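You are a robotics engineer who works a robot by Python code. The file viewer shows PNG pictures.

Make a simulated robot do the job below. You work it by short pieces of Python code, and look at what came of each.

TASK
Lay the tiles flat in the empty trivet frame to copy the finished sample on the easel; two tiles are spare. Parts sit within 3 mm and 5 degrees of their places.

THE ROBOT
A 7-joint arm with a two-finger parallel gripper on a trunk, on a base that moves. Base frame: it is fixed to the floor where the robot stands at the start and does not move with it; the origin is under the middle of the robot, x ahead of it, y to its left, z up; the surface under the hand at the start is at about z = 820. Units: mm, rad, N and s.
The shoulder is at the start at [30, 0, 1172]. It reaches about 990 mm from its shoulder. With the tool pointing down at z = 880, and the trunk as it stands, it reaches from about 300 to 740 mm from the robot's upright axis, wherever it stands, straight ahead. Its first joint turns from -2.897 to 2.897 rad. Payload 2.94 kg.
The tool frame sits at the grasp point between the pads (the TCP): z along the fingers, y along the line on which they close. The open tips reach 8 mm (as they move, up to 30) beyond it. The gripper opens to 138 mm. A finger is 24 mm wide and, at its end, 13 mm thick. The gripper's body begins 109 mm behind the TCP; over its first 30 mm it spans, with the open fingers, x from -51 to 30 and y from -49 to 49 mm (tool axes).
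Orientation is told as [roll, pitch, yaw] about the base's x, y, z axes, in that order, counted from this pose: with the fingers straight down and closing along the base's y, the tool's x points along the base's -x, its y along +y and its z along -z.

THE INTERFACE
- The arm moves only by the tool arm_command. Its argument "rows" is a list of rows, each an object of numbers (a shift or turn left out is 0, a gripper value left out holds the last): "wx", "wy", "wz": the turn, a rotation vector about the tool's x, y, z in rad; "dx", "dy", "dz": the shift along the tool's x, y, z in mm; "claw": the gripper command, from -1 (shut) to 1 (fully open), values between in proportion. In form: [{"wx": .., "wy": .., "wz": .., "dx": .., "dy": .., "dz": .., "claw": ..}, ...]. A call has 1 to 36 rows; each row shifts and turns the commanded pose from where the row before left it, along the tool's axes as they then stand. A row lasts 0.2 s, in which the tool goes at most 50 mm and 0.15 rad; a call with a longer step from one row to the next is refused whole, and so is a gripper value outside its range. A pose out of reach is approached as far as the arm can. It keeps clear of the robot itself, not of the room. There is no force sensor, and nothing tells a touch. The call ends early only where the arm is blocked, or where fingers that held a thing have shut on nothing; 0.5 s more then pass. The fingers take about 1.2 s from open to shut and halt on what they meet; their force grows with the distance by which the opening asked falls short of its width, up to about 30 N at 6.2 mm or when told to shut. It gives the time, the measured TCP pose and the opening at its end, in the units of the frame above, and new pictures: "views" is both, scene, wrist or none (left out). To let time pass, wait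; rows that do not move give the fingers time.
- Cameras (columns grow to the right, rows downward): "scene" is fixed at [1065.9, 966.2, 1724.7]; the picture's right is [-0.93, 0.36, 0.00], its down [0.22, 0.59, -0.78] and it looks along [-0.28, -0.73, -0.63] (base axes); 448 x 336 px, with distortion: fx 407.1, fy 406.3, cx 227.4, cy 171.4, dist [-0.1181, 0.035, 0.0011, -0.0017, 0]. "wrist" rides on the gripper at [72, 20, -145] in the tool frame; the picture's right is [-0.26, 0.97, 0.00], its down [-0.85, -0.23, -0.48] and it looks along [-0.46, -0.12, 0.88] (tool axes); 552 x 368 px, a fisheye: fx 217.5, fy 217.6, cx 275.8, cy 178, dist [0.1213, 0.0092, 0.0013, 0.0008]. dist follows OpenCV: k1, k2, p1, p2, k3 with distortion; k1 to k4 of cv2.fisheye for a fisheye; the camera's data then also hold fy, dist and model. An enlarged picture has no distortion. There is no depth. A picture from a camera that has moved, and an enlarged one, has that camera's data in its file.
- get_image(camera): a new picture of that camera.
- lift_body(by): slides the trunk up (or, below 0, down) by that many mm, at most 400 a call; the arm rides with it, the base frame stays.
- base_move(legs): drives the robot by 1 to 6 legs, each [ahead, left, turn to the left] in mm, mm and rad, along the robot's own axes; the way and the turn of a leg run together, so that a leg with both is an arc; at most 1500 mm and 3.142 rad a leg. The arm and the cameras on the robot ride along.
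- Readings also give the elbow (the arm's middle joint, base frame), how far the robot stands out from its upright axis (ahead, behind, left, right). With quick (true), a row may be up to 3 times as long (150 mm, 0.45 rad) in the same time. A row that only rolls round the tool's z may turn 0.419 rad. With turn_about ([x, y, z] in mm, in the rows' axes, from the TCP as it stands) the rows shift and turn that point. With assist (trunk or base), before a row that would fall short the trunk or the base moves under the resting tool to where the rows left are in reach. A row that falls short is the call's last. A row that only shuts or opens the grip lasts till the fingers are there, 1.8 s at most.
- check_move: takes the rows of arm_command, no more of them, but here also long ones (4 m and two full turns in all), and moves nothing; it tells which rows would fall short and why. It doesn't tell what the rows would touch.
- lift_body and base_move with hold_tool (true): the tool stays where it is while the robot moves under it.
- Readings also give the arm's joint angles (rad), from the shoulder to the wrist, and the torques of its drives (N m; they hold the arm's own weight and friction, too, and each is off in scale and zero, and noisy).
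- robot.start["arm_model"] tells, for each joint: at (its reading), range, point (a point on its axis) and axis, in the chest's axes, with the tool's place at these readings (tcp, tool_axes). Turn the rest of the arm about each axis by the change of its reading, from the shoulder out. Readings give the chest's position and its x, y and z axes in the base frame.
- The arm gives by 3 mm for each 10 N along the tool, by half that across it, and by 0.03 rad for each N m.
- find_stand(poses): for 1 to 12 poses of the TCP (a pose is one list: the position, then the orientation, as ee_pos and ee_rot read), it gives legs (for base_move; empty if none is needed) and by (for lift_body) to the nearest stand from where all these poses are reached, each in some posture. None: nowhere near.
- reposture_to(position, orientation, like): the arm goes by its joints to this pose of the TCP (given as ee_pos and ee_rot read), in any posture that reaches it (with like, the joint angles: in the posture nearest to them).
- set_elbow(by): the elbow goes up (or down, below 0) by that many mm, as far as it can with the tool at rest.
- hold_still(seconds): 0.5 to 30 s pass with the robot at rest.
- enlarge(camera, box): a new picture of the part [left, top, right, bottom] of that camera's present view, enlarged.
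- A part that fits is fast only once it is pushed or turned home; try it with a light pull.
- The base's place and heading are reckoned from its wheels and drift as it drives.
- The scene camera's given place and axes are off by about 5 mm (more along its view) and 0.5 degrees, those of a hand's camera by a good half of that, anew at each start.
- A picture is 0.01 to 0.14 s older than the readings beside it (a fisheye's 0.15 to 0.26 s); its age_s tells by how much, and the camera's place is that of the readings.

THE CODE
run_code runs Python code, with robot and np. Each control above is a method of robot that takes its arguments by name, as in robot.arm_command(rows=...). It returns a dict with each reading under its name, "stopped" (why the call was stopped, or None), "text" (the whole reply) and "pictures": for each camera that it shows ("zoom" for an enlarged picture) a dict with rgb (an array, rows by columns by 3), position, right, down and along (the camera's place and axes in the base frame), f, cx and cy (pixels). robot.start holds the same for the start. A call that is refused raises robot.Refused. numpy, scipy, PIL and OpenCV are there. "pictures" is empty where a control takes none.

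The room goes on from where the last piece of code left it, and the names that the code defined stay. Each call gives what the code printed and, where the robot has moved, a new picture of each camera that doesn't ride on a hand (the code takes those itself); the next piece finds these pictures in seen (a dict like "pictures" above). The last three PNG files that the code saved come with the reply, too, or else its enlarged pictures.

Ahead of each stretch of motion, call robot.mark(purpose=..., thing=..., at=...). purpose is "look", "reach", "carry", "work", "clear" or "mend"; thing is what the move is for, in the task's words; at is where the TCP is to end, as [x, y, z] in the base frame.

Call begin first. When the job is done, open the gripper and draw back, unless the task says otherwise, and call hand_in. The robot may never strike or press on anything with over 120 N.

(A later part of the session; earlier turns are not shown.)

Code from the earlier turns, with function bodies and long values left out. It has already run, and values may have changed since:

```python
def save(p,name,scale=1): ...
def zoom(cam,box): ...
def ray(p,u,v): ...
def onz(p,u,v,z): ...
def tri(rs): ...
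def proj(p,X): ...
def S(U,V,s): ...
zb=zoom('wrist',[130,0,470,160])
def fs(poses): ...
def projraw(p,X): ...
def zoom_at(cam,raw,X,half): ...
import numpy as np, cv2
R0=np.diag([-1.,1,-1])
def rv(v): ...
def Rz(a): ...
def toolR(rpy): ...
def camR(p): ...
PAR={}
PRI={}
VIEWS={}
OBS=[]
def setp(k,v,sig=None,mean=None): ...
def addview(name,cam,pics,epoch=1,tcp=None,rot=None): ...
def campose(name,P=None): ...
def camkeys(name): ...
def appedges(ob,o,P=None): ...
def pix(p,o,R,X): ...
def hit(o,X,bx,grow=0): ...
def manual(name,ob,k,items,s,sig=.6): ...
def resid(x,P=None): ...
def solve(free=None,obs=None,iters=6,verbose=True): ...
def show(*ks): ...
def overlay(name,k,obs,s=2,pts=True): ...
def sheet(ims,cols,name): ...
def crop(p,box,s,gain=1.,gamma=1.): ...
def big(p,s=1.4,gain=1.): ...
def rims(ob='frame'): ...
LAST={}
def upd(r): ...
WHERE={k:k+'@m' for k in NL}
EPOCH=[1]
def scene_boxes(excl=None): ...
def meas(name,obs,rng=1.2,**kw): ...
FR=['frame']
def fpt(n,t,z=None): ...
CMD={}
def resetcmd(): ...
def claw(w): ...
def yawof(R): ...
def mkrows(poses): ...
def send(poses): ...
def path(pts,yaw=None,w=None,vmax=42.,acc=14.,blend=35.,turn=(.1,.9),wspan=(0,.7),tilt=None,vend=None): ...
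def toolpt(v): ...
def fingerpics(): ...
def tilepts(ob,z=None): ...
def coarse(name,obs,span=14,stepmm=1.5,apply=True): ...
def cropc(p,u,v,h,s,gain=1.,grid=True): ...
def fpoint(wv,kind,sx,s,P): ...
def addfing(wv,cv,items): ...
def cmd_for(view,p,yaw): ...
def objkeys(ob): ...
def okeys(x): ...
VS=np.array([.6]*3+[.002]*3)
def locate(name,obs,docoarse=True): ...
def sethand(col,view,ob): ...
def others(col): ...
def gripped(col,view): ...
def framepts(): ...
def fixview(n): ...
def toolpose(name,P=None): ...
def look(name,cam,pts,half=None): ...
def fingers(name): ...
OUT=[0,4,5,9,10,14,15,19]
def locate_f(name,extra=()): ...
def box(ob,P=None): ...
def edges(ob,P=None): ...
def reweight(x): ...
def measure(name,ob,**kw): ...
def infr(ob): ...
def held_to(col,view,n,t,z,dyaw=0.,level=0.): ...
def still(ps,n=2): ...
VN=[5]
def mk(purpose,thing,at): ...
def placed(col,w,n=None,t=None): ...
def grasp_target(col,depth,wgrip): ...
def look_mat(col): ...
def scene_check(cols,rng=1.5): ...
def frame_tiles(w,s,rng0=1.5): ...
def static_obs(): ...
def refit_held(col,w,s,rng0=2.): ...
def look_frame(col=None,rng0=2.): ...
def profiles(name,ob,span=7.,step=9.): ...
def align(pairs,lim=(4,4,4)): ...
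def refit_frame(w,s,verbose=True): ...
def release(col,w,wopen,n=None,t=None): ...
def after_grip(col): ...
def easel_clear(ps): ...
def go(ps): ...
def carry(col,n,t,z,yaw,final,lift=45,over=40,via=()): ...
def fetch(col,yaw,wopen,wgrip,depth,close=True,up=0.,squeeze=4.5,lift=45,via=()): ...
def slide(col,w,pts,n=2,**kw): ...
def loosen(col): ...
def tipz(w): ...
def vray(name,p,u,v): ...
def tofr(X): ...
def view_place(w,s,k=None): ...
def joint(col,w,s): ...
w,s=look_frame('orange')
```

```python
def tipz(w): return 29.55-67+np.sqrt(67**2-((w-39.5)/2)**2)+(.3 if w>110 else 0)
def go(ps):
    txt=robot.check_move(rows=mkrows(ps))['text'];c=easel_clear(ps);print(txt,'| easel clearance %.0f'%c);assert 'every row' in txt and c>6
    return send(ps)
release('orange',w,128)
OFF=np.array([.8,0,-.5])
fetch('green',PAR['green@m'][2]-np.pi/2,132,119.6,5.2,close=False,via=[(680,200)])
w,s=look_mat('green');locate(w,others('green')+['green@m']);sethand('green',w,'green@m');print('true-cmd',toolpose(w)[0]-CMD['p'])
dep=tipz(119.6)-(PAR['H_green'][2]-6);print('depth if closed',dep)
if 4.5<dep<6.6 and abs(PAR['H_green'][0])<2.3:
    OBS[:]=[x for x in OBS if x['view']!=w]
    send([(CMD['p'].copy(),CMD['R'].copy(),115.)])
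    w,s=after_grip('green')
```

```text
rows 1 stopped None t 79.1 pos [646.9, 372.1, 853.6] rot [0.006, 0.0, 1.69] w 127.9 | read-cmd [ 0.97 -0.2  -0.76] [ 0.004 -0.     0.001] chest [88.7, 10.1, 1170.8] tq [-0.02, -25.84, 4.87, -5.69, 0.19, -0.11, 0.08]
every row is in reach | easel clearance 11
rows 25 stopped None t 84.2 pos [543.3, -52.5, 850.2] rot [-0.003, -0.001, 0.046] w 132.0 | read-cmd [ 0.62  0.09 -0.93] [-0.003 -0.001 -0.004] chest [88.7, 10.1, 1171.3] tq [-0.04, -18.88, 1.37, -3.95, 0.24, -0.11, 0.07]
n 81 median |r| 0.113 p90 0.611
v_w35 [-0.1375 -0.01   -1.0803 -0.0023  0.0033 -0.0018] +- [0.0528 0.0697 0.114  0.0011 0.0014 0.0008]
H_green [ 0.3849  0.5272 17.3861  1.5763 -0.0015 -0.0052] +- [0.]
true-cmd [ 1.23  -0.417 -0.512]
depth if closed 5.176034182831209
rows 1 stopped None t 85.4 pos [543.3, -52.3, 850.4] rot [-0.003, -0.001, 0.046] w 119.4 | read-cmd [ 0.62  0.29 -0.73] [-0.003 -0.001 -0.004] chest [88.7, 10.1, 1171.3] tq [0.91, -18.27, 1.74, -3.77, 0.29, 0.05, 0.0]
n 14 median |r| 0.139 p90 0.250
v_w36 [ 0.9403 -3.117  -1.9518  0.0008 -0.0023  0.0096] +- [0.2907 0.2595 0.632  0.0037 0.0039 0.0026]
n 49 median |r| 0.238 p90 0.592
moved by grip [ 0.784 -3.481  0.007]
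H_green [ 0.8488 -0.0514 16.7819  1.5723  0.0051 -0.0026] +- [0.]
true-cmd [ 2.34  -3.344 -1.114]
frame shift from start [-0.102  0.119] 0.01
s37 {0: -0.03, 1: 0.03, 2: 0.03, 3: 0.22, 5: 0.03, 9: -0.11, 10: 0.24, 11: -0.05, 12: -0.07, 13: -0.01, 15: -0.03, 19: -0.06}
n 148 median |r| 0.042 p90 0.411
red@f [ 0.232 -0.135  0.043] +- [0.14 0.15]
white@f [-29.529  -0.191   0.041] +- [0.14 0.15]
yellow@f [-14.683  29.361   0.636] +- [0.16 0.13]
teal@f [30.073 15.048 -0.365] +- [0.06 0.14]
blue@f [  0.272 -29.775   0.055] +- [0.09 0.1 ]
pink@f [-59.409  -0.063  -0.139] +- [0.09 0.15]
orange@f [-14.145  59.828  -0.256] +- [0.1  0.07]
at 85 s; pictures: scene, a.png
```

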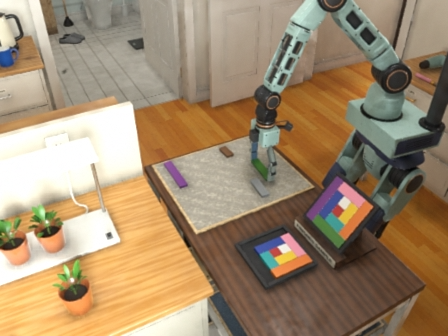

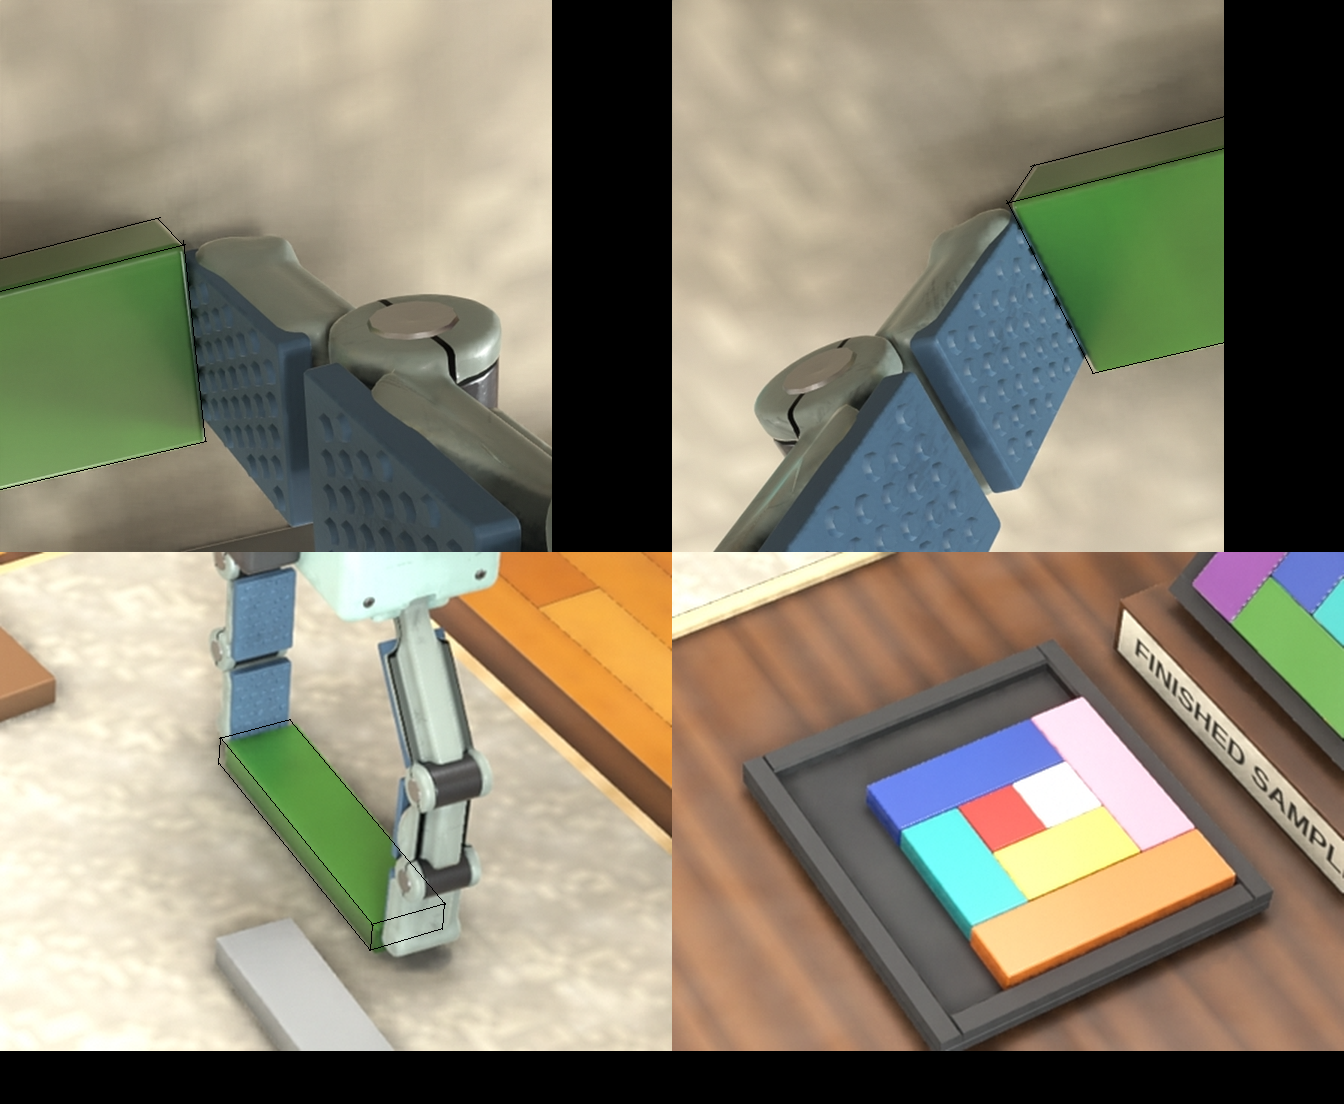

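```python
OBS[:]=[x for x in OBS if x['view']!=w]
setp('H_green',[.5,0,17.5,1.5723,0,-.003],[1,1,.6,.02,.01,.01]);OFFP=np.array([1.7,-.7,-.4])
carry('green',64.5,14.2,10,0,(60,15),over=38)
w,s=look_frame('green');joint('green',w,s);view_place(w,s)
```

```text
every row is in reach | easel clearance 45
rows 18 stopped None t 89.1 pos [730.1, 336.1, 862.9] rot [-0.003, -0.001, 0.113] w 119.4 | read-cmd [-0.29 -0.63 -0.87] [-0.003 -0.001 -0.006] chest [88.7, 10.1, 1171.0] tq [0.25, -28.29, 1.39, -7.25, 0.2, -0.12, 0.04]
n 269 median |r| 0.097 p90 0.246
frame shift from start [-0.162 -0.051] -0.06
w38 {0: 0.0, 1: 0.08, 2: 0.07, 3: 0.01, 5: -0.18, 6: -0.01, 10: 0.13, 11: 0.1, 12: 0.1, 13: 0.16, 15: -0.11}
v_w38 [-0.342  -0.7943 -1.4544  0.0025 -0.0021  0.0012] +- [0.1125 0.0611 0.0966 0.0005 0.0012 0.0003]
n 90 median |r| 0.126 p90 0.645
H_green [ 0.2972 -0.5066 17.6847  1.5735 -0.0044 -0.0008] +- [0.0318 0.064  0.067  0.001  0.008  0.0021]
HELD in frame [63.518 13.567  8.969  0.038 -0.402  0.015]
n 120 median |r| 0.073 p90 0.570
red@f [0.276 0.631 0.237] +- [0.92 2.98]
white@f [-29.368  -0.036   0.342] +- [0.1  0.17]
yellow@f [-14.404  29.36   -0.091] +- [0.14 0.05]
teal@f [29.207 14.433 -0.773] +- [0.05 0.13]
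blue@f [ -0.704 -29.832   0.101] +- [0.07 0.05]
pink@f [-59.463  -0.119  -0.365] +- [0.08 0.09]
orange@f [-14.862  59.404   0.271] +- [0.07 0.05]
true-cmd [ 0.479 -1.203 -1.246] [-0.0007, -0.0027, -0.0017]
n 488 median |r| 0.089 p90 0.382
n 487 median |r| 0.097 p90 0.389
v_w38 [-0.0224 -0.7718 -1.6409  0.0015  0.0004  0.0006] +- [0.0717 0.0517 0.076  0.0004 0.0009 0.0003]
H_green [ 0.4602 -0.5508 17.3588  1.5741 -0.0026 -0.0024] +- [0.0489 0.0635 0.0998 0.001  0.0078 0.0022]
HELD [63.579 13.521  9.11   0.018 -0.15  -0.04 ]
red@f [-0.125  0.068 -2.112]; white@f [-29.252  -0.115   0.18 ]; yellow@f [-14.443  29.516  -0.389]; teal@f [29.373 14.357 -0.806]; blue@f [ -0.567 -29.784   0.115]; pink@f [-59.467  -0.085  -0.264]; orange@f [-14.679  59.455   0.202]; w38 {0: 0.01, 1: 0.09, 2: 0.09, 3: 0.01, 5: -0.19, 6: -0.07, 7: -0.31, 10: 0.14, 11: 0.07, 12: 0.06, 13: 0.14, 15: -0.14}
at 89 s; pictures: scene, a.png
```

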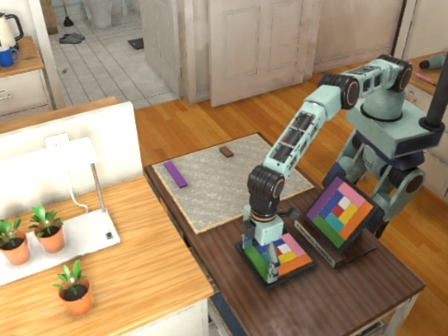

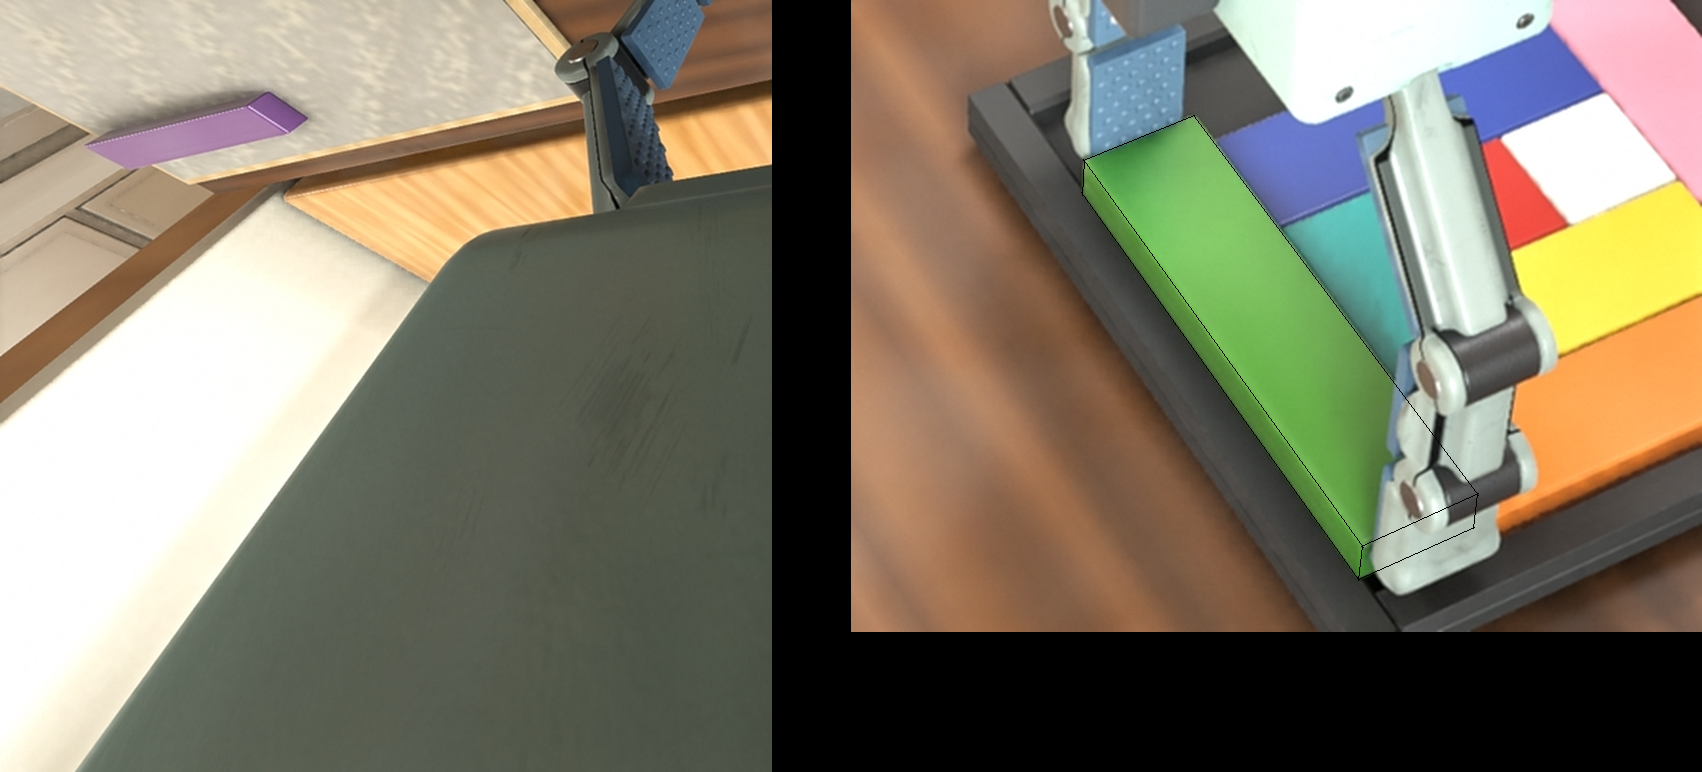

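```python
sheet([overlay(w,k,[FR[0],WHERE['green'],'teal@f','blue@f','orange@f'],1.) for k in (0,1,2,3,4,5,6,7,8)],3,'b.png')
```

```text
at 89 s; pictures: b.png
```

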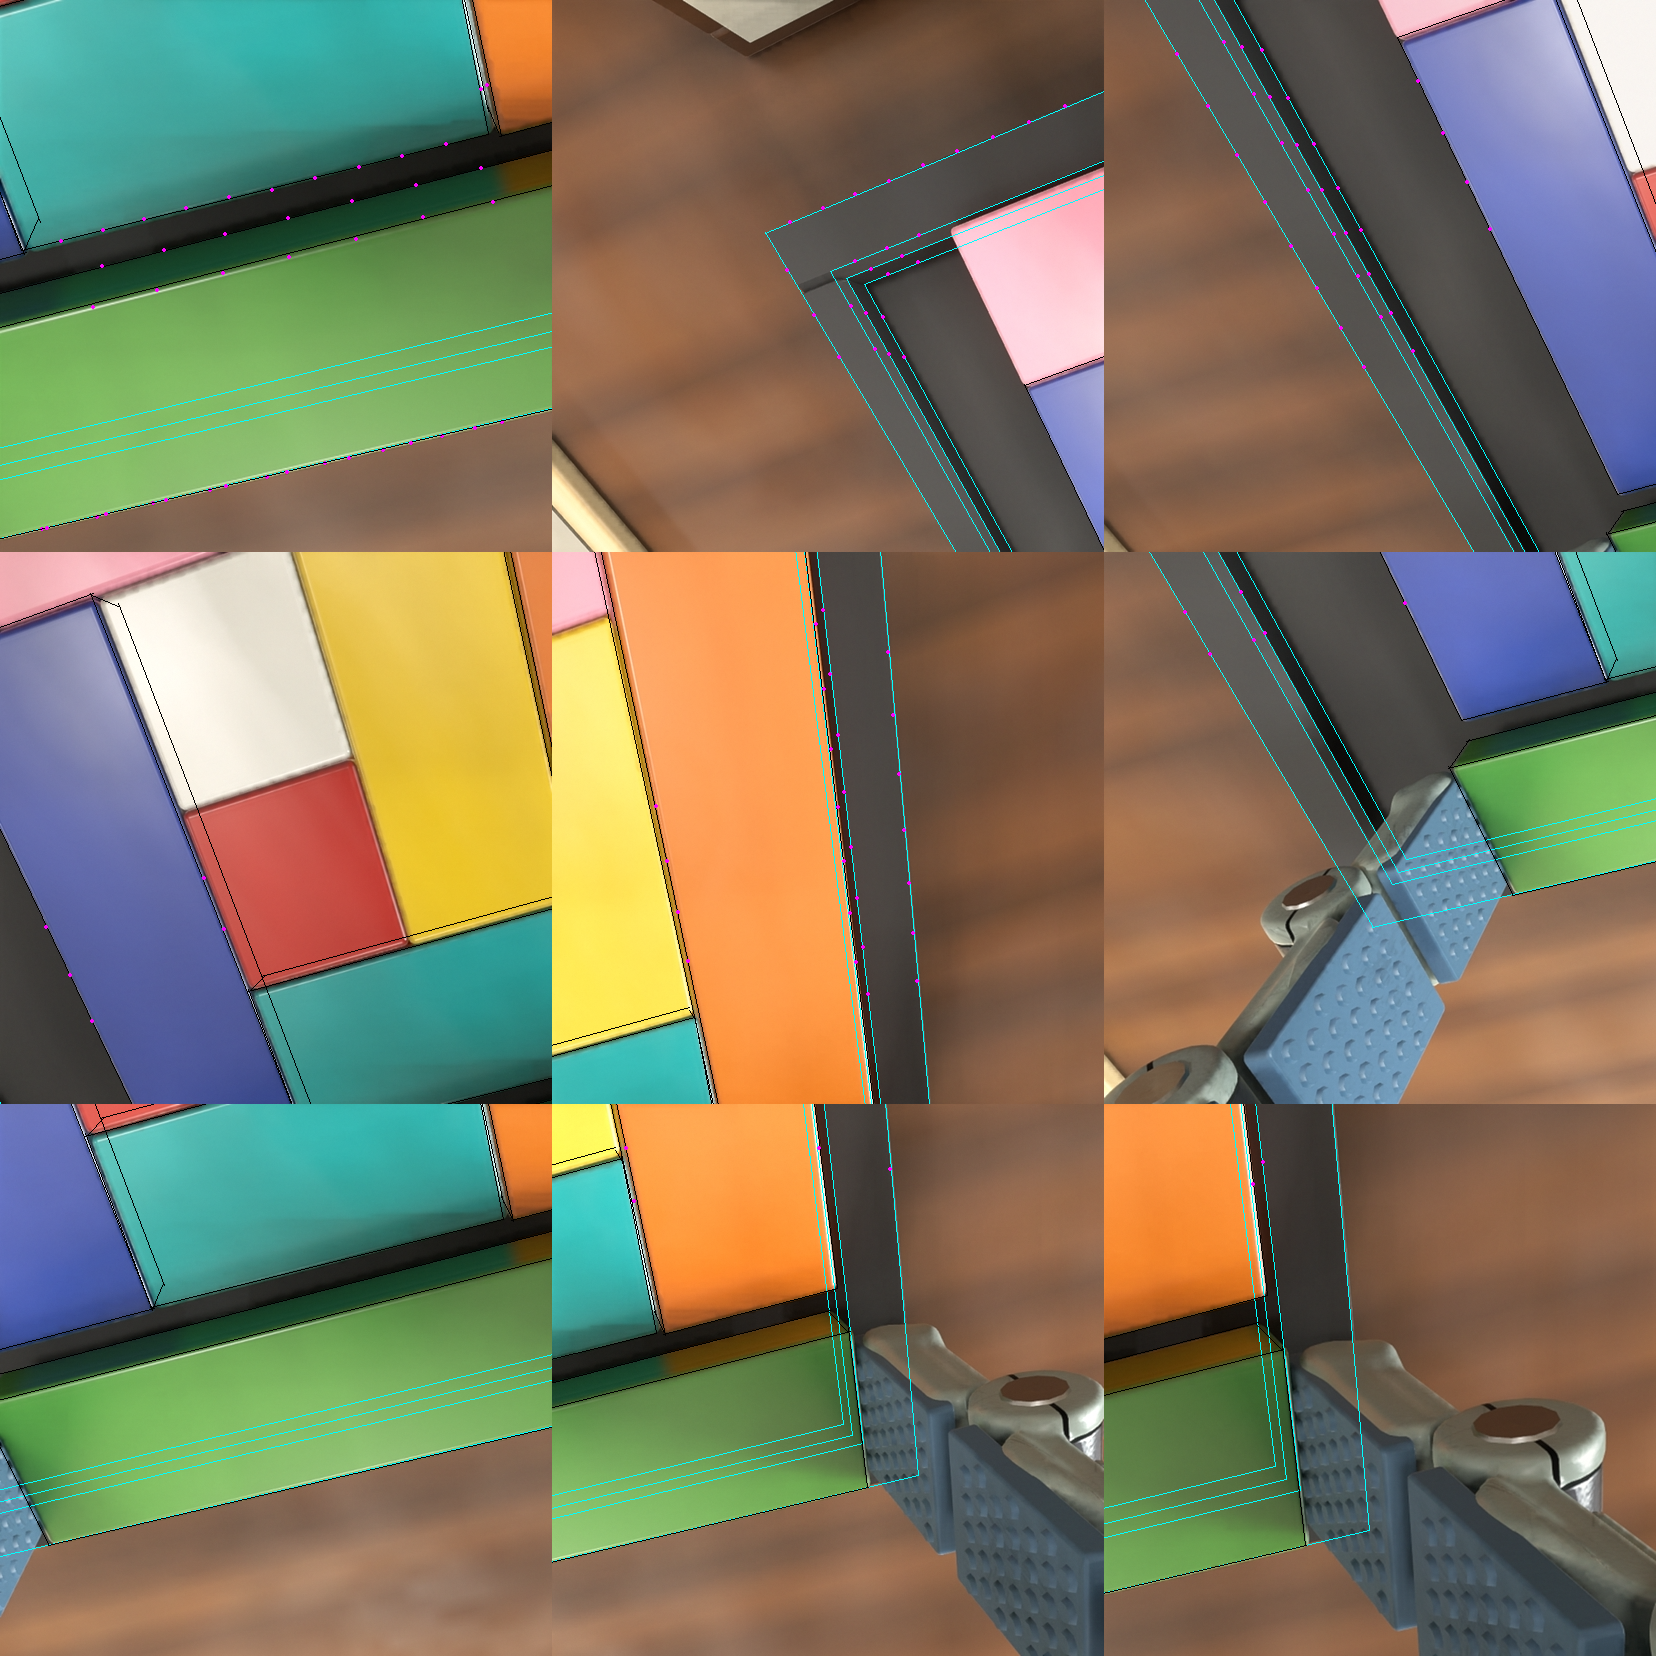

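```python
def scene_boxes(excl=None):
    out=[]
    for o in WHERE.values():
        if o!=excl:
            c,R,hs=box(o);out.append((c,R,hs+(1.5 if '@h' in o and str(excl).startswith('frame') else 0)))
    return out
def view_place(w,s,k=None):
    P=VIEWS[w]['pics'];held=[o for o in WHERE.values() if '@h' in o]
    wide=zoom_at('wrist',VIEWS[w]['raw'],toolpt([0,0,25]),118);P.append(wide)
    sheet([overlay(w,len(P)-1,held,1.4,pts=False),overlay(s,0,held,1.9,pts=False)],2,'a.png')
for k,v in dict(red=(.23,-.13,.04),white=(-29.53,-.19,.04),yellow=(-14.6,29.4,0),teal=(30.07,15.0,-.36),blue=(.27,-29.78,.05),pink=(-59.41,-.06,-.14),orange=(-14.15,59.83,-.25)).items():
    ob=k+'@f';e=infr(ob);setp(ob,[*fpt(v[0],v[1])[:2],PAR[ob][2]+np.radians(v[2]-e[3])],[1,1,.02])
refit_frame(w,s);refit_held('green',w,s);frame_tiles(w,s);joint('green',w,s);view_place(w,s)
```

```text
n 248 median |r| 0.098 p90 0.295
frame shift from start [-0.167 -0.049] -0.04
w38 {0: -0.08, 1: 0.06, 2: 0.07, 3: 0.06, 6: -0.04, 10: 0.11, 11: -0.09, 12: -0.11, 13: -0.04}
n 90 median |r| 0.091 p90 0.519
H_green [ 0.5145 -0.5489 17.2591  1.5748 -0.0013 -0.0042] +- [0.0312 0.0641 0.0658 0.001  0.0078 0.0021]
HELD in frame [64.514 14.293 10.973 -0.078 -0.035 -0.32 ]
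n 158 median |r| 0.143 p90 0.523
red@f [ 0.518 -0.224  0.309] +- [0.08 0.17]
white@f [-29.331  -0.03    0.626] +- [0.12 0.17]
yellow@f [-14.111  29.969   1.114] +- [0.15 0.05]
teal@f [30.951 15.259 -0.943] +- [0.05 0.07]
blue@f [  0.72  -29.636  -0.014] +- [0.08 0.05]
pink@f [-59.355   0.147  -0.139] +- [0.08 0.08]
orange@f [-13.039  60.616   0.472] +- [0.07 0.05]
n 494 median |r| 0.071 p90 0.396
n 482 median |r| 0.062 p90 0.399
v_w38 [ 0.305  -0.6323 -1.4032  0.0019  0.0008 -0.0002] +- [0.0816 0.0473 0.0839 0.0004 0.0009 0.0003]
H_green [ 0.5612 -0.5641 17.1587  1.5746 -0.0009 -0.0038] +- [0.0506 0.0641 0.1028 0.001  0.0078 0.0022]
HELD [63.868 13.464  9.547 -0.062 -0.028 -0.142]
red@f [ 0.245 -0.215 -0.015]; white@f [-29.447  -0.047  -0.037]; yellow@f [-14.376  29.356   0.599]; teal@f [29.84  14.416 -0.884]; blue@f [ -0.162 -29.825   0.012]; pink@f [-59.361  -0.027  -0.18 ]; orange@f [-14.184  59.805  -0.223]; w38 {0: -0.05, 1: 0.05, 2: 0.04, 3: -0.01, 5: -0.04, 6: 0.07, 10: 0.06, 11: -0.07, 12: -0.07, 13: 0.01}
at 89 s; pictures: a.png
```

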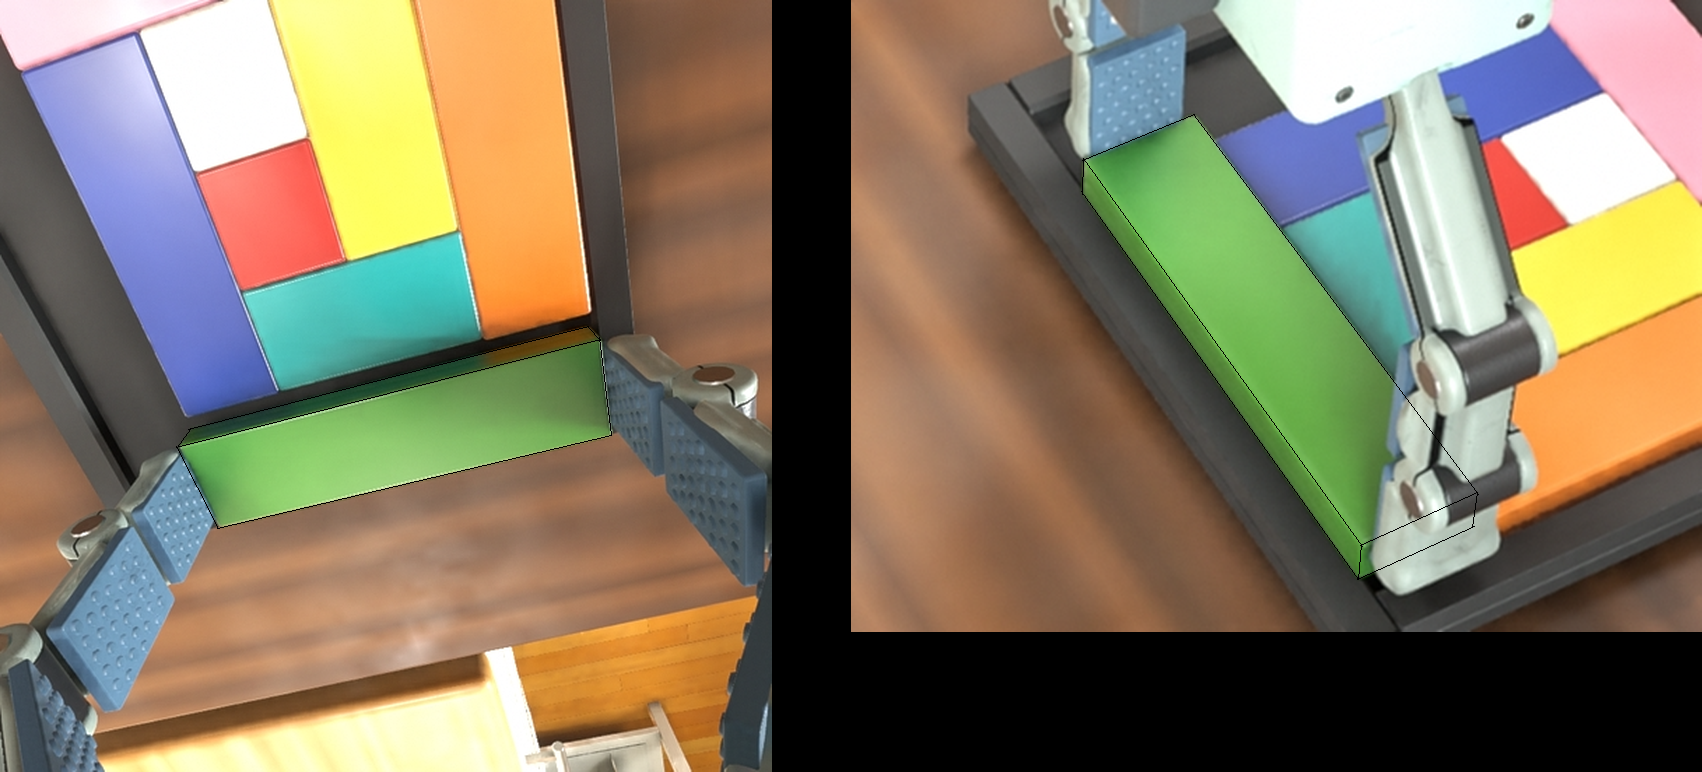

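```python
def joint(col,w,s,reps=3):
    obs=[o for o in WHERE.values() if '@f' in o]
    for rep in range(reps):
        meas(w,[FR[0]],rng=.7);meas(w,obs+[WHERE[col]],rng=.7);meas(s,[WHERE[col]],rng=1.)
        solve([FR[0],'v_'+w,'H_'+col]+obs,obs=[x for x in OBS if x['view'] in(w,s)],iters=3,verbose=rep==reps-1)
    show('v_'+w,'H_'+col);print('JOINT HELD',infr(WHERE[col]))
    for o in obs: print(o,infr(o)[[0,1,3]],end='; ')
    for x in OBS:
        if x['ob']==FR[0] and x['view']==w: r_=resid(x);print(x['view'],{int(i):round(float(np.median(r_[x['I']==i])),2) for i in np.unique(x['I'])})
joint('green',w,s,2)
setp('H_green',PAR['H_green'],[.15,.15,.15,.002,.005,.003])
slide('green',w,[(62.2,14.2,8.7),(60.6,14.7,8.3),(60.0,14.7,7.5)])
w,s=look_frame('green',1.);joint('green',w,s);view_place(w,s)
```

```text
n 482 median |r| 0.061 p90 0.391
v_w38 [ 0.2745 -0.6757 -1.3696  0.0021  0.0004 -0.0001] +- [0.0799 0.0472 0.084  0.0004 0.0009 0.0003]
H_green [ 0.5409 -0.5563 17.2008  1.5745 -0.001  -0.0036] +- [0.0503 0.0641 0.1023 0.001  0.0078 0.0022]
JOINT HELD [63.859 13.456  9.538 -0.061 -0.057 -0.141]
red@f [ 0.244 -0.195 -0.014]; white@f [-29.449  -0.027  -0.037]; yellow@f [-14.376  29.492  -0.138]; teal@f [29.822 14.398 -0.881]; blue@f [ -0.179 -29.843   0.004]; pink@f [-59.365  -0.033  -0.186]; orange@f [-14.203  59.813  -0.259]; w38 {0: -0.06, 1: 0.04, 2: 0.03, 3: 0.01, 5: -0.05, 6: 0.05, 10: 0.06, 11: -0.07, 12: -0.07, 13: 0.01}
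rows 5 stopped None t 90.2 pos [727.4, 335.8, 860.5] rot [-0.003, 0.0, 0.113] w 119.4 | read-cmd [ 0.99 -1.7  -1.23] [-0.003 -0.    -0.007] chest [88.8, 10.2, 1171.0] tq [0.04, -27.65, 2.1, -7.46, 0.24, -0.08, 0.02]
n 246 median |r| 0.094 p90 0.246
frame shift from start [-0.161  0.001] -0.01
w39 {0: -0.09, 1: 0.06, 2: 0.06, 3: 0.06, 6: -0.04, 10: 0.11, 11: -0.11, 12: -0.12, 13: -0.06}
v_w39 [ 0.3722  1.425   1.3118  0.0035  0.0006 -0.0008] +- [0.1306 0.0601 0.1157 0.0006 0.0012 0.0004]
n 86 median |r| 0.185 p90 0.594
H_green [ 0.385  -0.4777 17.4434  1.575   0.0001 -0.0038] +- [0.0345 0.0551 0.0606 0.001  0.0047 0.0017]
HELD in frame [61.235 15.187  9.397 -0.1    0.05  -0.298]
n 152 median |r| 0.117 p90 0.478
red@f [ 0.629 -0.186  0.059] +- [0.07 0.17]
white@f [-29.258   0.015   1.144] +- [0.13 0.22]
yellow@f [-14.39   30.116   1.059] +- [0.15 0.06]
teal@f [30.771 15.224 -0.21 ] +- [0.05 0.07]
blue@f [  0.917 -29.635  -0.028] +- [0.06 0.05]
pink@f [-59.34    0.186  -0.12 ] +- [0.08 0.09]
orange@f [-13.615  60.643   0.448] +- [0.09 0.05]
true-cmd [ 2.131 -0.588  0.98 ] [0.0013, 0.0009, -0.0058]
n 460 median |r| 0.056 p90 0.385
v_w39 [-0.0369  0.6592 -0.2629  0.0006  0.0006  0.0004] +- [0.0739 0.0477 0.0789 0.0004 0.0008 0.0003]
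H_green [ 0.4459 -0.5273 17.2694  1.5743  0.0009 -0.0044] +- [0.0531 0.0565 0.0803 0.001  0.0047 0.0017]
JOINT HELD [60.658 14.293  7.999 -0.13   0.117 -0.166]
red@f [ 0.183 -0.093 -0.096]; white@f [-29.462  -0.082  -0.091]; yellow@f [-14.37   29.545  -0.187]; teal@f [29.694 14.385 -0.176]; blue@f [ -0.    -29.823   0.029]; pink@f [-59.343  -0.002  -0.132]; orange@f [-14.559  59.833  -0.262]; w39 {0: -0.06, 1: 0.04, 2: 0.03, 3: -0.02, 5: -0.03, 6: 0.07, 10: 0.05, 11: -0.1, 12: -0.1, 13: -0.02}
at 90 s; pictures: scene, a.png
```

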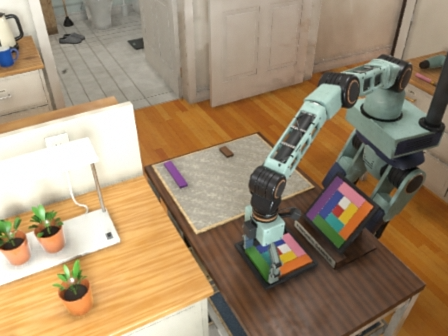

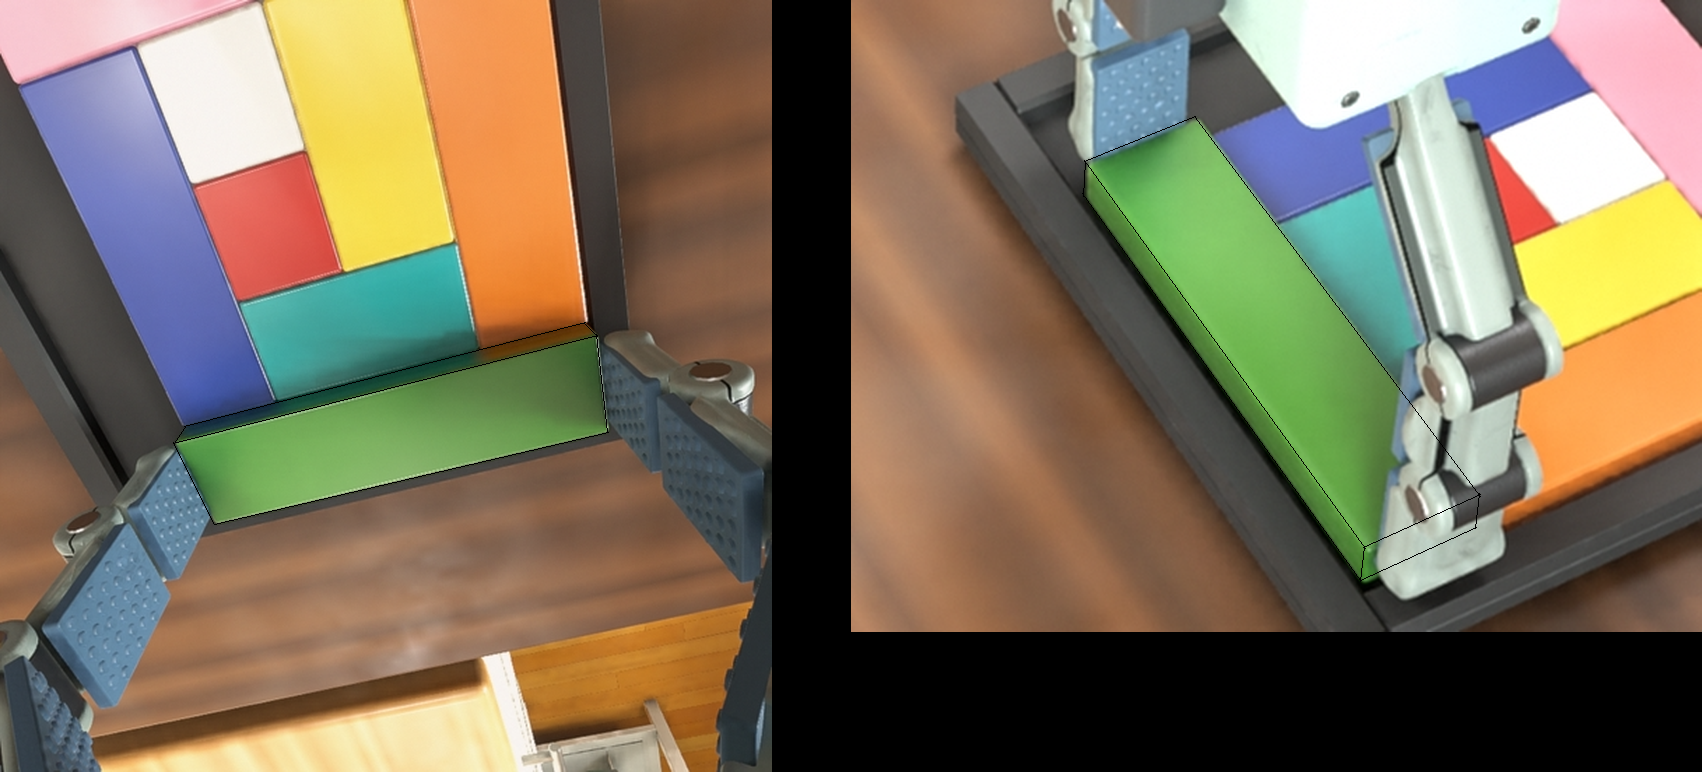

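```python
slide('green',w,[(59.9,14.7,7.2),(59.9,14.9,4.8),(59.9,15,2.4),(59.9,15,.9)])
w,s=look_frame('green',1.);joint('green',w,s);view_place(w,s)
```

```text
rows 6 stopped None t 91.5 pos [725.4, 336.7, 854.9] rot [-0.003, -0.001, 0.113] w 119.4 | read-cmd [-0.17 -1.41  0.27] [-0.003 -0.001 -0.009] chest [88.8, 10.0, 1171.0] tq [-1.0, -26.97, 2.73, -7.31, 0.6, -0.05, 0.06]
n 263 median |r| 0.059 p90 0.197
frame shift from start [-0.189 -0.013] 0.02
w40 {0: -0.03, 1: 0.05, 2: 0.04, 3: -0.02, 5: -0.1, 6: 0.01, 10: 0.13, 11: 0.01, 12: 0.01, 13: 0.09, 15: -0.03}
v_w40 [-0.7516 -1.8562  0.505  -0.0005 -0.0003 -0.0012] +- [0.1068 0.0623 0.0952 0.0005 0.0011 0.0003]
n 58 median |r| 0.186 p90 0.536
H_green [ 0.3645 -0.5773 17.3983  1.5744  0.0008 -0.0043] +- [0.0501 0.0603 0.0768 0.0013 0.0047 0.0022]
HELD in frame [59.705 15.053  1.312 -0.063 -0.017 -0.179]
n 115 median |r| 0.105 p90 0.610
red@f [ 0.238 -0.062 -0.067] +- [0.18 0.66]
white@f [-29.149   0.04    0.803] +- [0.11 0.21]
yellow@f [-14.327  29.53   -0.265] +- [0.14 0.05]
teal@f [29.671 14.483  0.182] +- [0.06 0.07]
blue@f [ -0.15  -29.837  -0.101] +- [0.08 0.05]
pink@f [-59.54    0.002  -0.404] +- [0.08 0.09]
orange@f [-14.629  59.546   0.244] +- [0.15 0.06]
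true-cmd [ 1.361 -1.363 -0.053] [-0.001, -0.0012, -0.0063]
n 423 median |r| 0.069 p90 0.453
v_w40 [-0.6915 -1.8811  0.4296 -0.0008  0.0004 -0.0013] +- [0.0757 0.0546 0.0758 0.0004 0.0009 0.0003]
H_green [ 0.3895 -0.58   17.3618  1.5744  0.0007 -0.0043] +- [0.0572 0.0603 0.0863 0.0013 0.0047 0.0022]
JOINT HELD [59.727 15.031  1.273 -0.077  0.014 -0.168]
red@f [ 0.236 -0.034 -0.079]; white@f [-29.123   0.083   0.878]; yellow@f [-14.321  29.562  -0.369]; teal@f [29.623 14.468 -0.221]; blue@f [  0.314 -29.83   -0.072]; pink@f [-59.529   0.004  -0.384]; orange@f [-14.619  59.54    0.216]; w40 {0: -0.03, 1: 0.05, 2: 0.04, 3: -0.02, 5: -0.12, 6: -0.01, 10: 0.12, 11: -0.01, 12: -0.01, 13: 0.08, 15: -0.01}
at 92 s; pictures: scene, a.png
```

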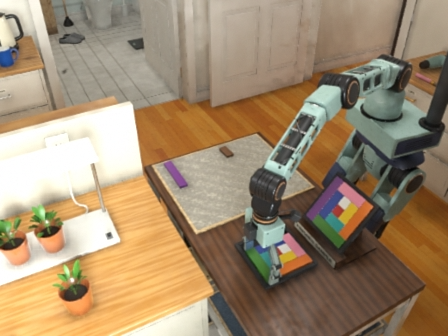

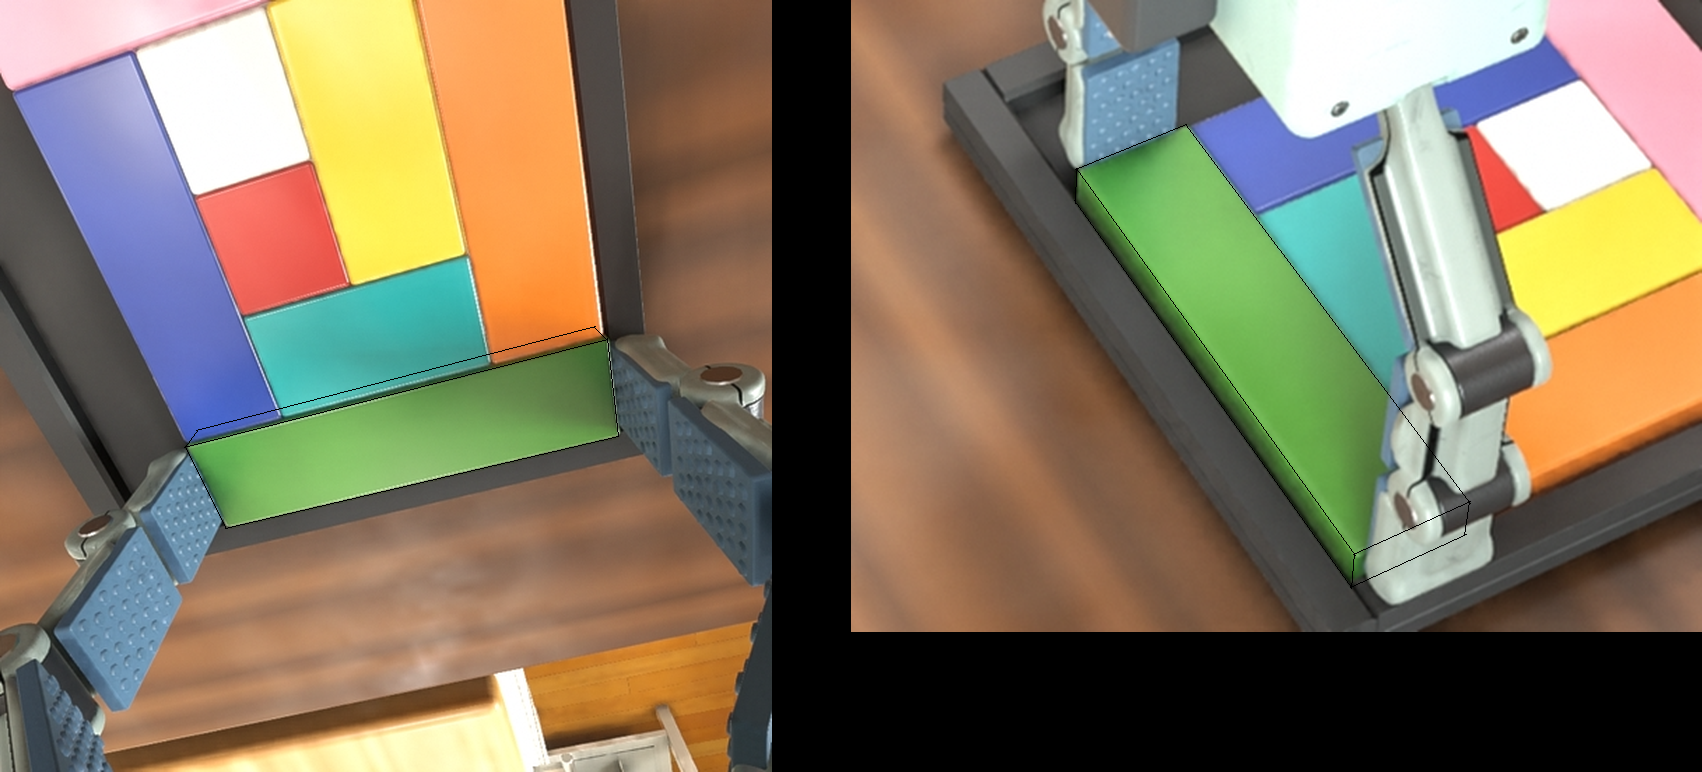

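```python
release('green',w,128)
E_=[]
for uv in [(150,790),(500,628),(1100,350)]:
    o,d=vray('w0',zb,*S(*uv,2));E_.append(o+d*(823.8-o[2])/d[2])
fy=PAR['frame'][2];nv=np.array([np.cos(fy),np.sin(fy)]);tv=np.array([-nv[1],nv[0]])
print([(round(e[:2]@nv,1),round(e[:2]@tv,1)) for e in E_])
for uv in [(215,750),(270,718),(330,680),(500,600),(700,503)]:
    o,d=vray('w0',zb,*S(*uv,2));print([((o+d*(z-o[2])/d[2])[:2]@np.stack([nv,tv],1)).round(0).tolist() for z in(0,300,600,780)])
print('chest n,t',np.array(LAST['chest position'][:2])@nv,np.array(LAST['chest position'][:2])@tv)
q=PAR['purple@m'];print('purple',q,q[:2]@nv,q[:2]@tv,'place',fpt(0,-60)[:2]@nv,fpt(0,-60)[:2]@tv)
sh=np.array(LAST['chest position'][:2])+[30,0]
for d in(695,700,705,708,711,714):
    for z in(864,910):
        print(d,z,robot.check_move(rows=mkrows([(CMD['p']+[0,0,50],CMD['R'],None),(np.array([sh[0]+d,sh[1],z]),Rz(q[2])@R0,None)]))['text'][:90])
```

```text
rows 1 stopped None t 92.1 pos [725.4, 338.3, 854.6] rot [0.001, 0.001, 0.12] w 128.1 | read-cmd [-0.17  0.19 -0.03] [ 0.001  0.001 -0.003] chest [88.7, 10.1, 1171.0] tq [0.3, -26.84, 1.81, -7.98, 0.25, 0.01, 0.02]
[(np.float64(401.1), np.float64(-349.4)), (np.float64(395.3), np.float64(23.4)), (np.float64(388.1), np.float64(469.9))]
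[[449.0, -697.0], [428.0, -540.0], [407.0, -383.0], [395.0, -289.0]]
[[433.0, -522.0], [416.0, -405.0], [399.0, -288.0], [388.0, -218.0]]
[[410.0, -339.0], [398.0, -264.0], [386.0, -189.0], [379.0, -144.0]]
[[404.0, 101.0], [394.0, 75.0], [383.0, 50.0], [377.0, 34.0]]
[[394.0, 550.0], [385.0, 421.0], [377.0, 293.0], [372.0, 216.0]]
chest n,t 89.27087356208213 -0.641196898577039
purple [ 839.804 -134.825    1.706] 817.4926363799547 -234.84912700534431 place 702.145928400847 171.17290201598814
695 864 every row is in reach
695 910 every row is in reach
700 864 every row is in reach
700 910 every row is in reach
705 864 every row is in reach
705 910 every row is in reach
708 864 every row is in reach
708 910 every row is in reach
711 864 every row is in reach
711 910 every row is in reach
714 864 every row is in reach
714 910 every row is in reach
at 92 s; pictures: scene
```

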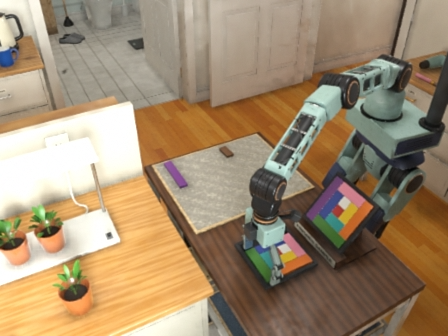

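```python
p=CMD['p']+[0,0,55];mk('clear','green tile',p);go(path([p]))
g=grasp_target('purple',3.8,29.6);mk('reach','purple tile',g)
before=(np.array(LAST['ee_pos']),toolR(LAST['ee_rot']))
r=upd(robot.base_move(legs=[[27,-178,0]]));print(r['text'])
```

```text
every row is in reach | easel clearance 127
rows 4 stopped None t 93.3 pos [726.0, 337.6, 909.2] rot [-0.001, 0.001, 0.119] w 128.1 | read-cmd [ 0.43 -0.51 -0.43] [-0.001  0.001 -0.004] chest [88.7, 10.1, 1171.0] tq [0.06, -26.43, 1.82, -8.01, 0.23, -0.01, 0.03]
clock: 95.6
ee_pos: [754.3, 167.2, 909.8]
ee_rot: [0.001, 0.001, 0.12]
width: 128.1
joint angles: [-0.421, 1.223, 0.225, 0.693, -0.223, 1.241, 0.45]
joint torques: [0.29, -26.82, 1.29, -7.88, 0.09, 0.08, 0.01]
elbow: [461.3, -10.4, 1265.3]
trunk travel left (down, up): [-392.0, 62.0]
robot x, y, heading: [115.4, -160.5, 0.005]
stands out: [690.0, 283.0, 417.0, 283.0]
chest position: [115.8, -161.3, 1170.9]
chest axes: [[1.0, 0.0011, 0.0001], [-0.0011, 1.0, -0.0001], [-0.0001, 0.0001, 1.0]]
at 96 s; pictures: scene
```

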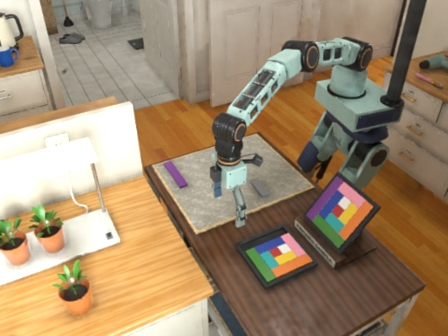

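```python
Q=Rz(-.0011+.0005);c0=np.array([88.7,10.1,0]);c1=np.array([115.8,-161.3,0])
CMD['p']=c1+Q@(CMD['p']-c0);CMD['R']=Q@CMD['R'];print(CMD['p'],yawof(CMD['R']))
EPOCH[0]=2;setp('ep2',[0,0,0],[6,6,.008])
VN[0]+=1;w='w%d'%VN[0];ms=['grey@m','purple@m','brown@m']
look(w,'wrist',[[*x,45] for x in framepts()]+sum([tilepts(k) for k in ms],[]))
sf=scene_check([]);refit_frame(None,sf);frame_tiles(None,sf)
setp('v_'+w,np.zeros(6),[10]*3+[.01]*3);print(coarse(w,ms+[FR[0]],span=10,stepmm=1.))
for rng in(2,1.2,.8): print(meas(w,ms,rng=rng),meas(w,[FR[0]],rng=rng,only=OUT if rng>1 else None));solve(['v_'+w],iters=3)
show('v_'+w);PRI['v_'+w]=(np.zeros(6),VS.copy());solve(['v_'+w,'ep2'],iters=4);show('v_'+w,'ep2')
print('true-cmd',toolpose(w)[0]-CMD['p'],yawof(toolpose(w)[1])-yawof(CMD['R']))
overlay(sf,0,[],2.5).save('a.png')
```

```text
[752.868 166.327 909.634] 0.12192189165428827
frame shift from start [-0.093  0.124] 0.01
s42 {0: -0.04, 1: 0.04, 2: 0.03, 3: 0.25, 5: 0.03, 9: -0.12, 10: 0.26, 11: -0.05, 12: -0.06, 13: 0.02, 15: -0.01, 19: -0.06}
n 109 median |r| 0.035 p90 0.569
red@f [ 0.212 -0.169 -0.011] +- [0.14 0.15]
white@f [-29.557  -0.191  -0.006] +- [0.14 0.15]
yellow@f [-14.685  29.319   0.678] +- [0.16 0.13]
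teal@f [30.051 15.058 -0.469] +- [0.09 0.15]
blue@f [  0.043 -29.818  -0.058] +- [0.14 0.1 ]
pink@f [-59.59   -0.057  -0.264] +- [0.09 0.15]
orange@f [-14.76   58.575  -0.456] +- [0.14 0.18]
green@f [59.379 15.526  0.552] +- [0.19 0.15]
(array([ 1., -8.,  0.]), np.float64(16.4501340960527))
{'grey@m': 30, 'purple@m': 65, 'brown@m': 0} {'frame_s42': 82}
n 177 median |r| 0.179 p90 0.545
{'grey@m': 30, 'purple@m': 65, 'brown@m': 0} {'frame_s42': 82}
n 177 median |r| 0.168 p90 0.556
{'grey@m': 30, 'purple@m': 65, 'brown@m': 0} {'frame_s42': 122}
n 217 median |r| 0.111 p90 0.497
v_w41 [ 0.599  -7.8307 -0.4269  0.002  -0.0001 -0.0003] +- [0.0675 0.0364 0.0456 0.0002 0.0006 0.0001]
n 217 median |r| 0.093 p90 0.524
v_w41 [ 0.0045 -0.071  -0.4282  0.0021 -0.0001  0.0005] +- [0.597  0.5972 0.0448 0.0002 0.0005 0.0019]
ep2 [ 0.4428 -7.1042 -0.0009] +- [0.6756 1.5294 0.0019]
true-cmd [ 1.66  -7.891 -0.298] 0.0010394614098631905
at 96 s; pictures: a.png
```

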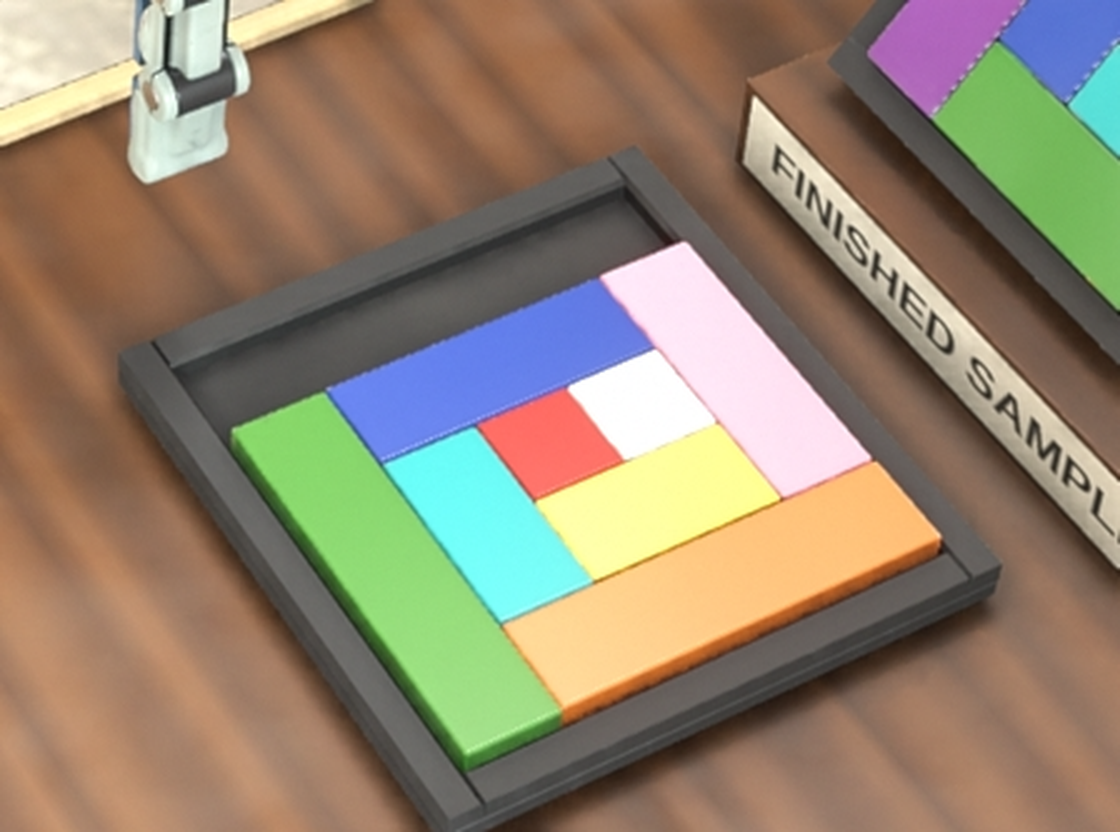

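```python
OFF=np.array([1.2,-7.9,-.3]);g=grasp_target('purple',3.8,29.6);q=PAR['purple@m']
ps=path([g+[0,0,42],g],yaw=q[2],w=42,wspan=(0,.6),turn=(0,.8),vend=9,tilt=(0,0),blend=70)
mk('reach','purple tile',g);go(still(ps))
def locate_purple():
    w,s=look_mat('purple');locate(w,others('purple')+['purple@m']);meas(w,[FR[0]],rng=1.,only=OUT);solve(['v_'+w],iters=3)
    sethand('purple',w,'purple@m');print('true-cmd',toolpose(w)[0]-CMD['p'])
    print('depth if closed',tipz(29.8)-(PAR['H_purple'][2]-6));return w,s
w,s=locate_purple()
sheet([overlay(w,0,['purple@m'],1.),overlay(w,1,['purple@m'],1.),overlay(s,0,['purple@m'],1.6)],2,'a.png')
```

```text
every row is in reach | easel clearance 137
rows 20 stopped None t 99.7 pos [838.9, -126.3, 864.9] rot [0.0, -0.003, 1.704] w 41.3 | read-cmd [ 0.3   0.63 -0.24] [ 0.003  0.    -0.002] chest [115.9, -161.7, 1170.9] tq [0.39, -27.67, 3.09, -6.48, 0.24, 0.0, 0.04]
n 120 median |r| 0.198 p90 0.397
v_w43 [-0.4573  0.1429  1.0088  0.0001 -0.0019 -0.0003] +- [0.0431 0.0673 0.1195 0.0005 0.0006 0.0004]
n 120 median |r| 0.202 p90 0.391
H_purple [ 1.3305 -0.9166 32.0182  0.0002  0.0033  0.0037] +- [0.]
true-cmd [ 0.025 -6.836  0.115]
depth if closed 3.3560314600622476
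at 100 s; pictures: scene, a.png
```

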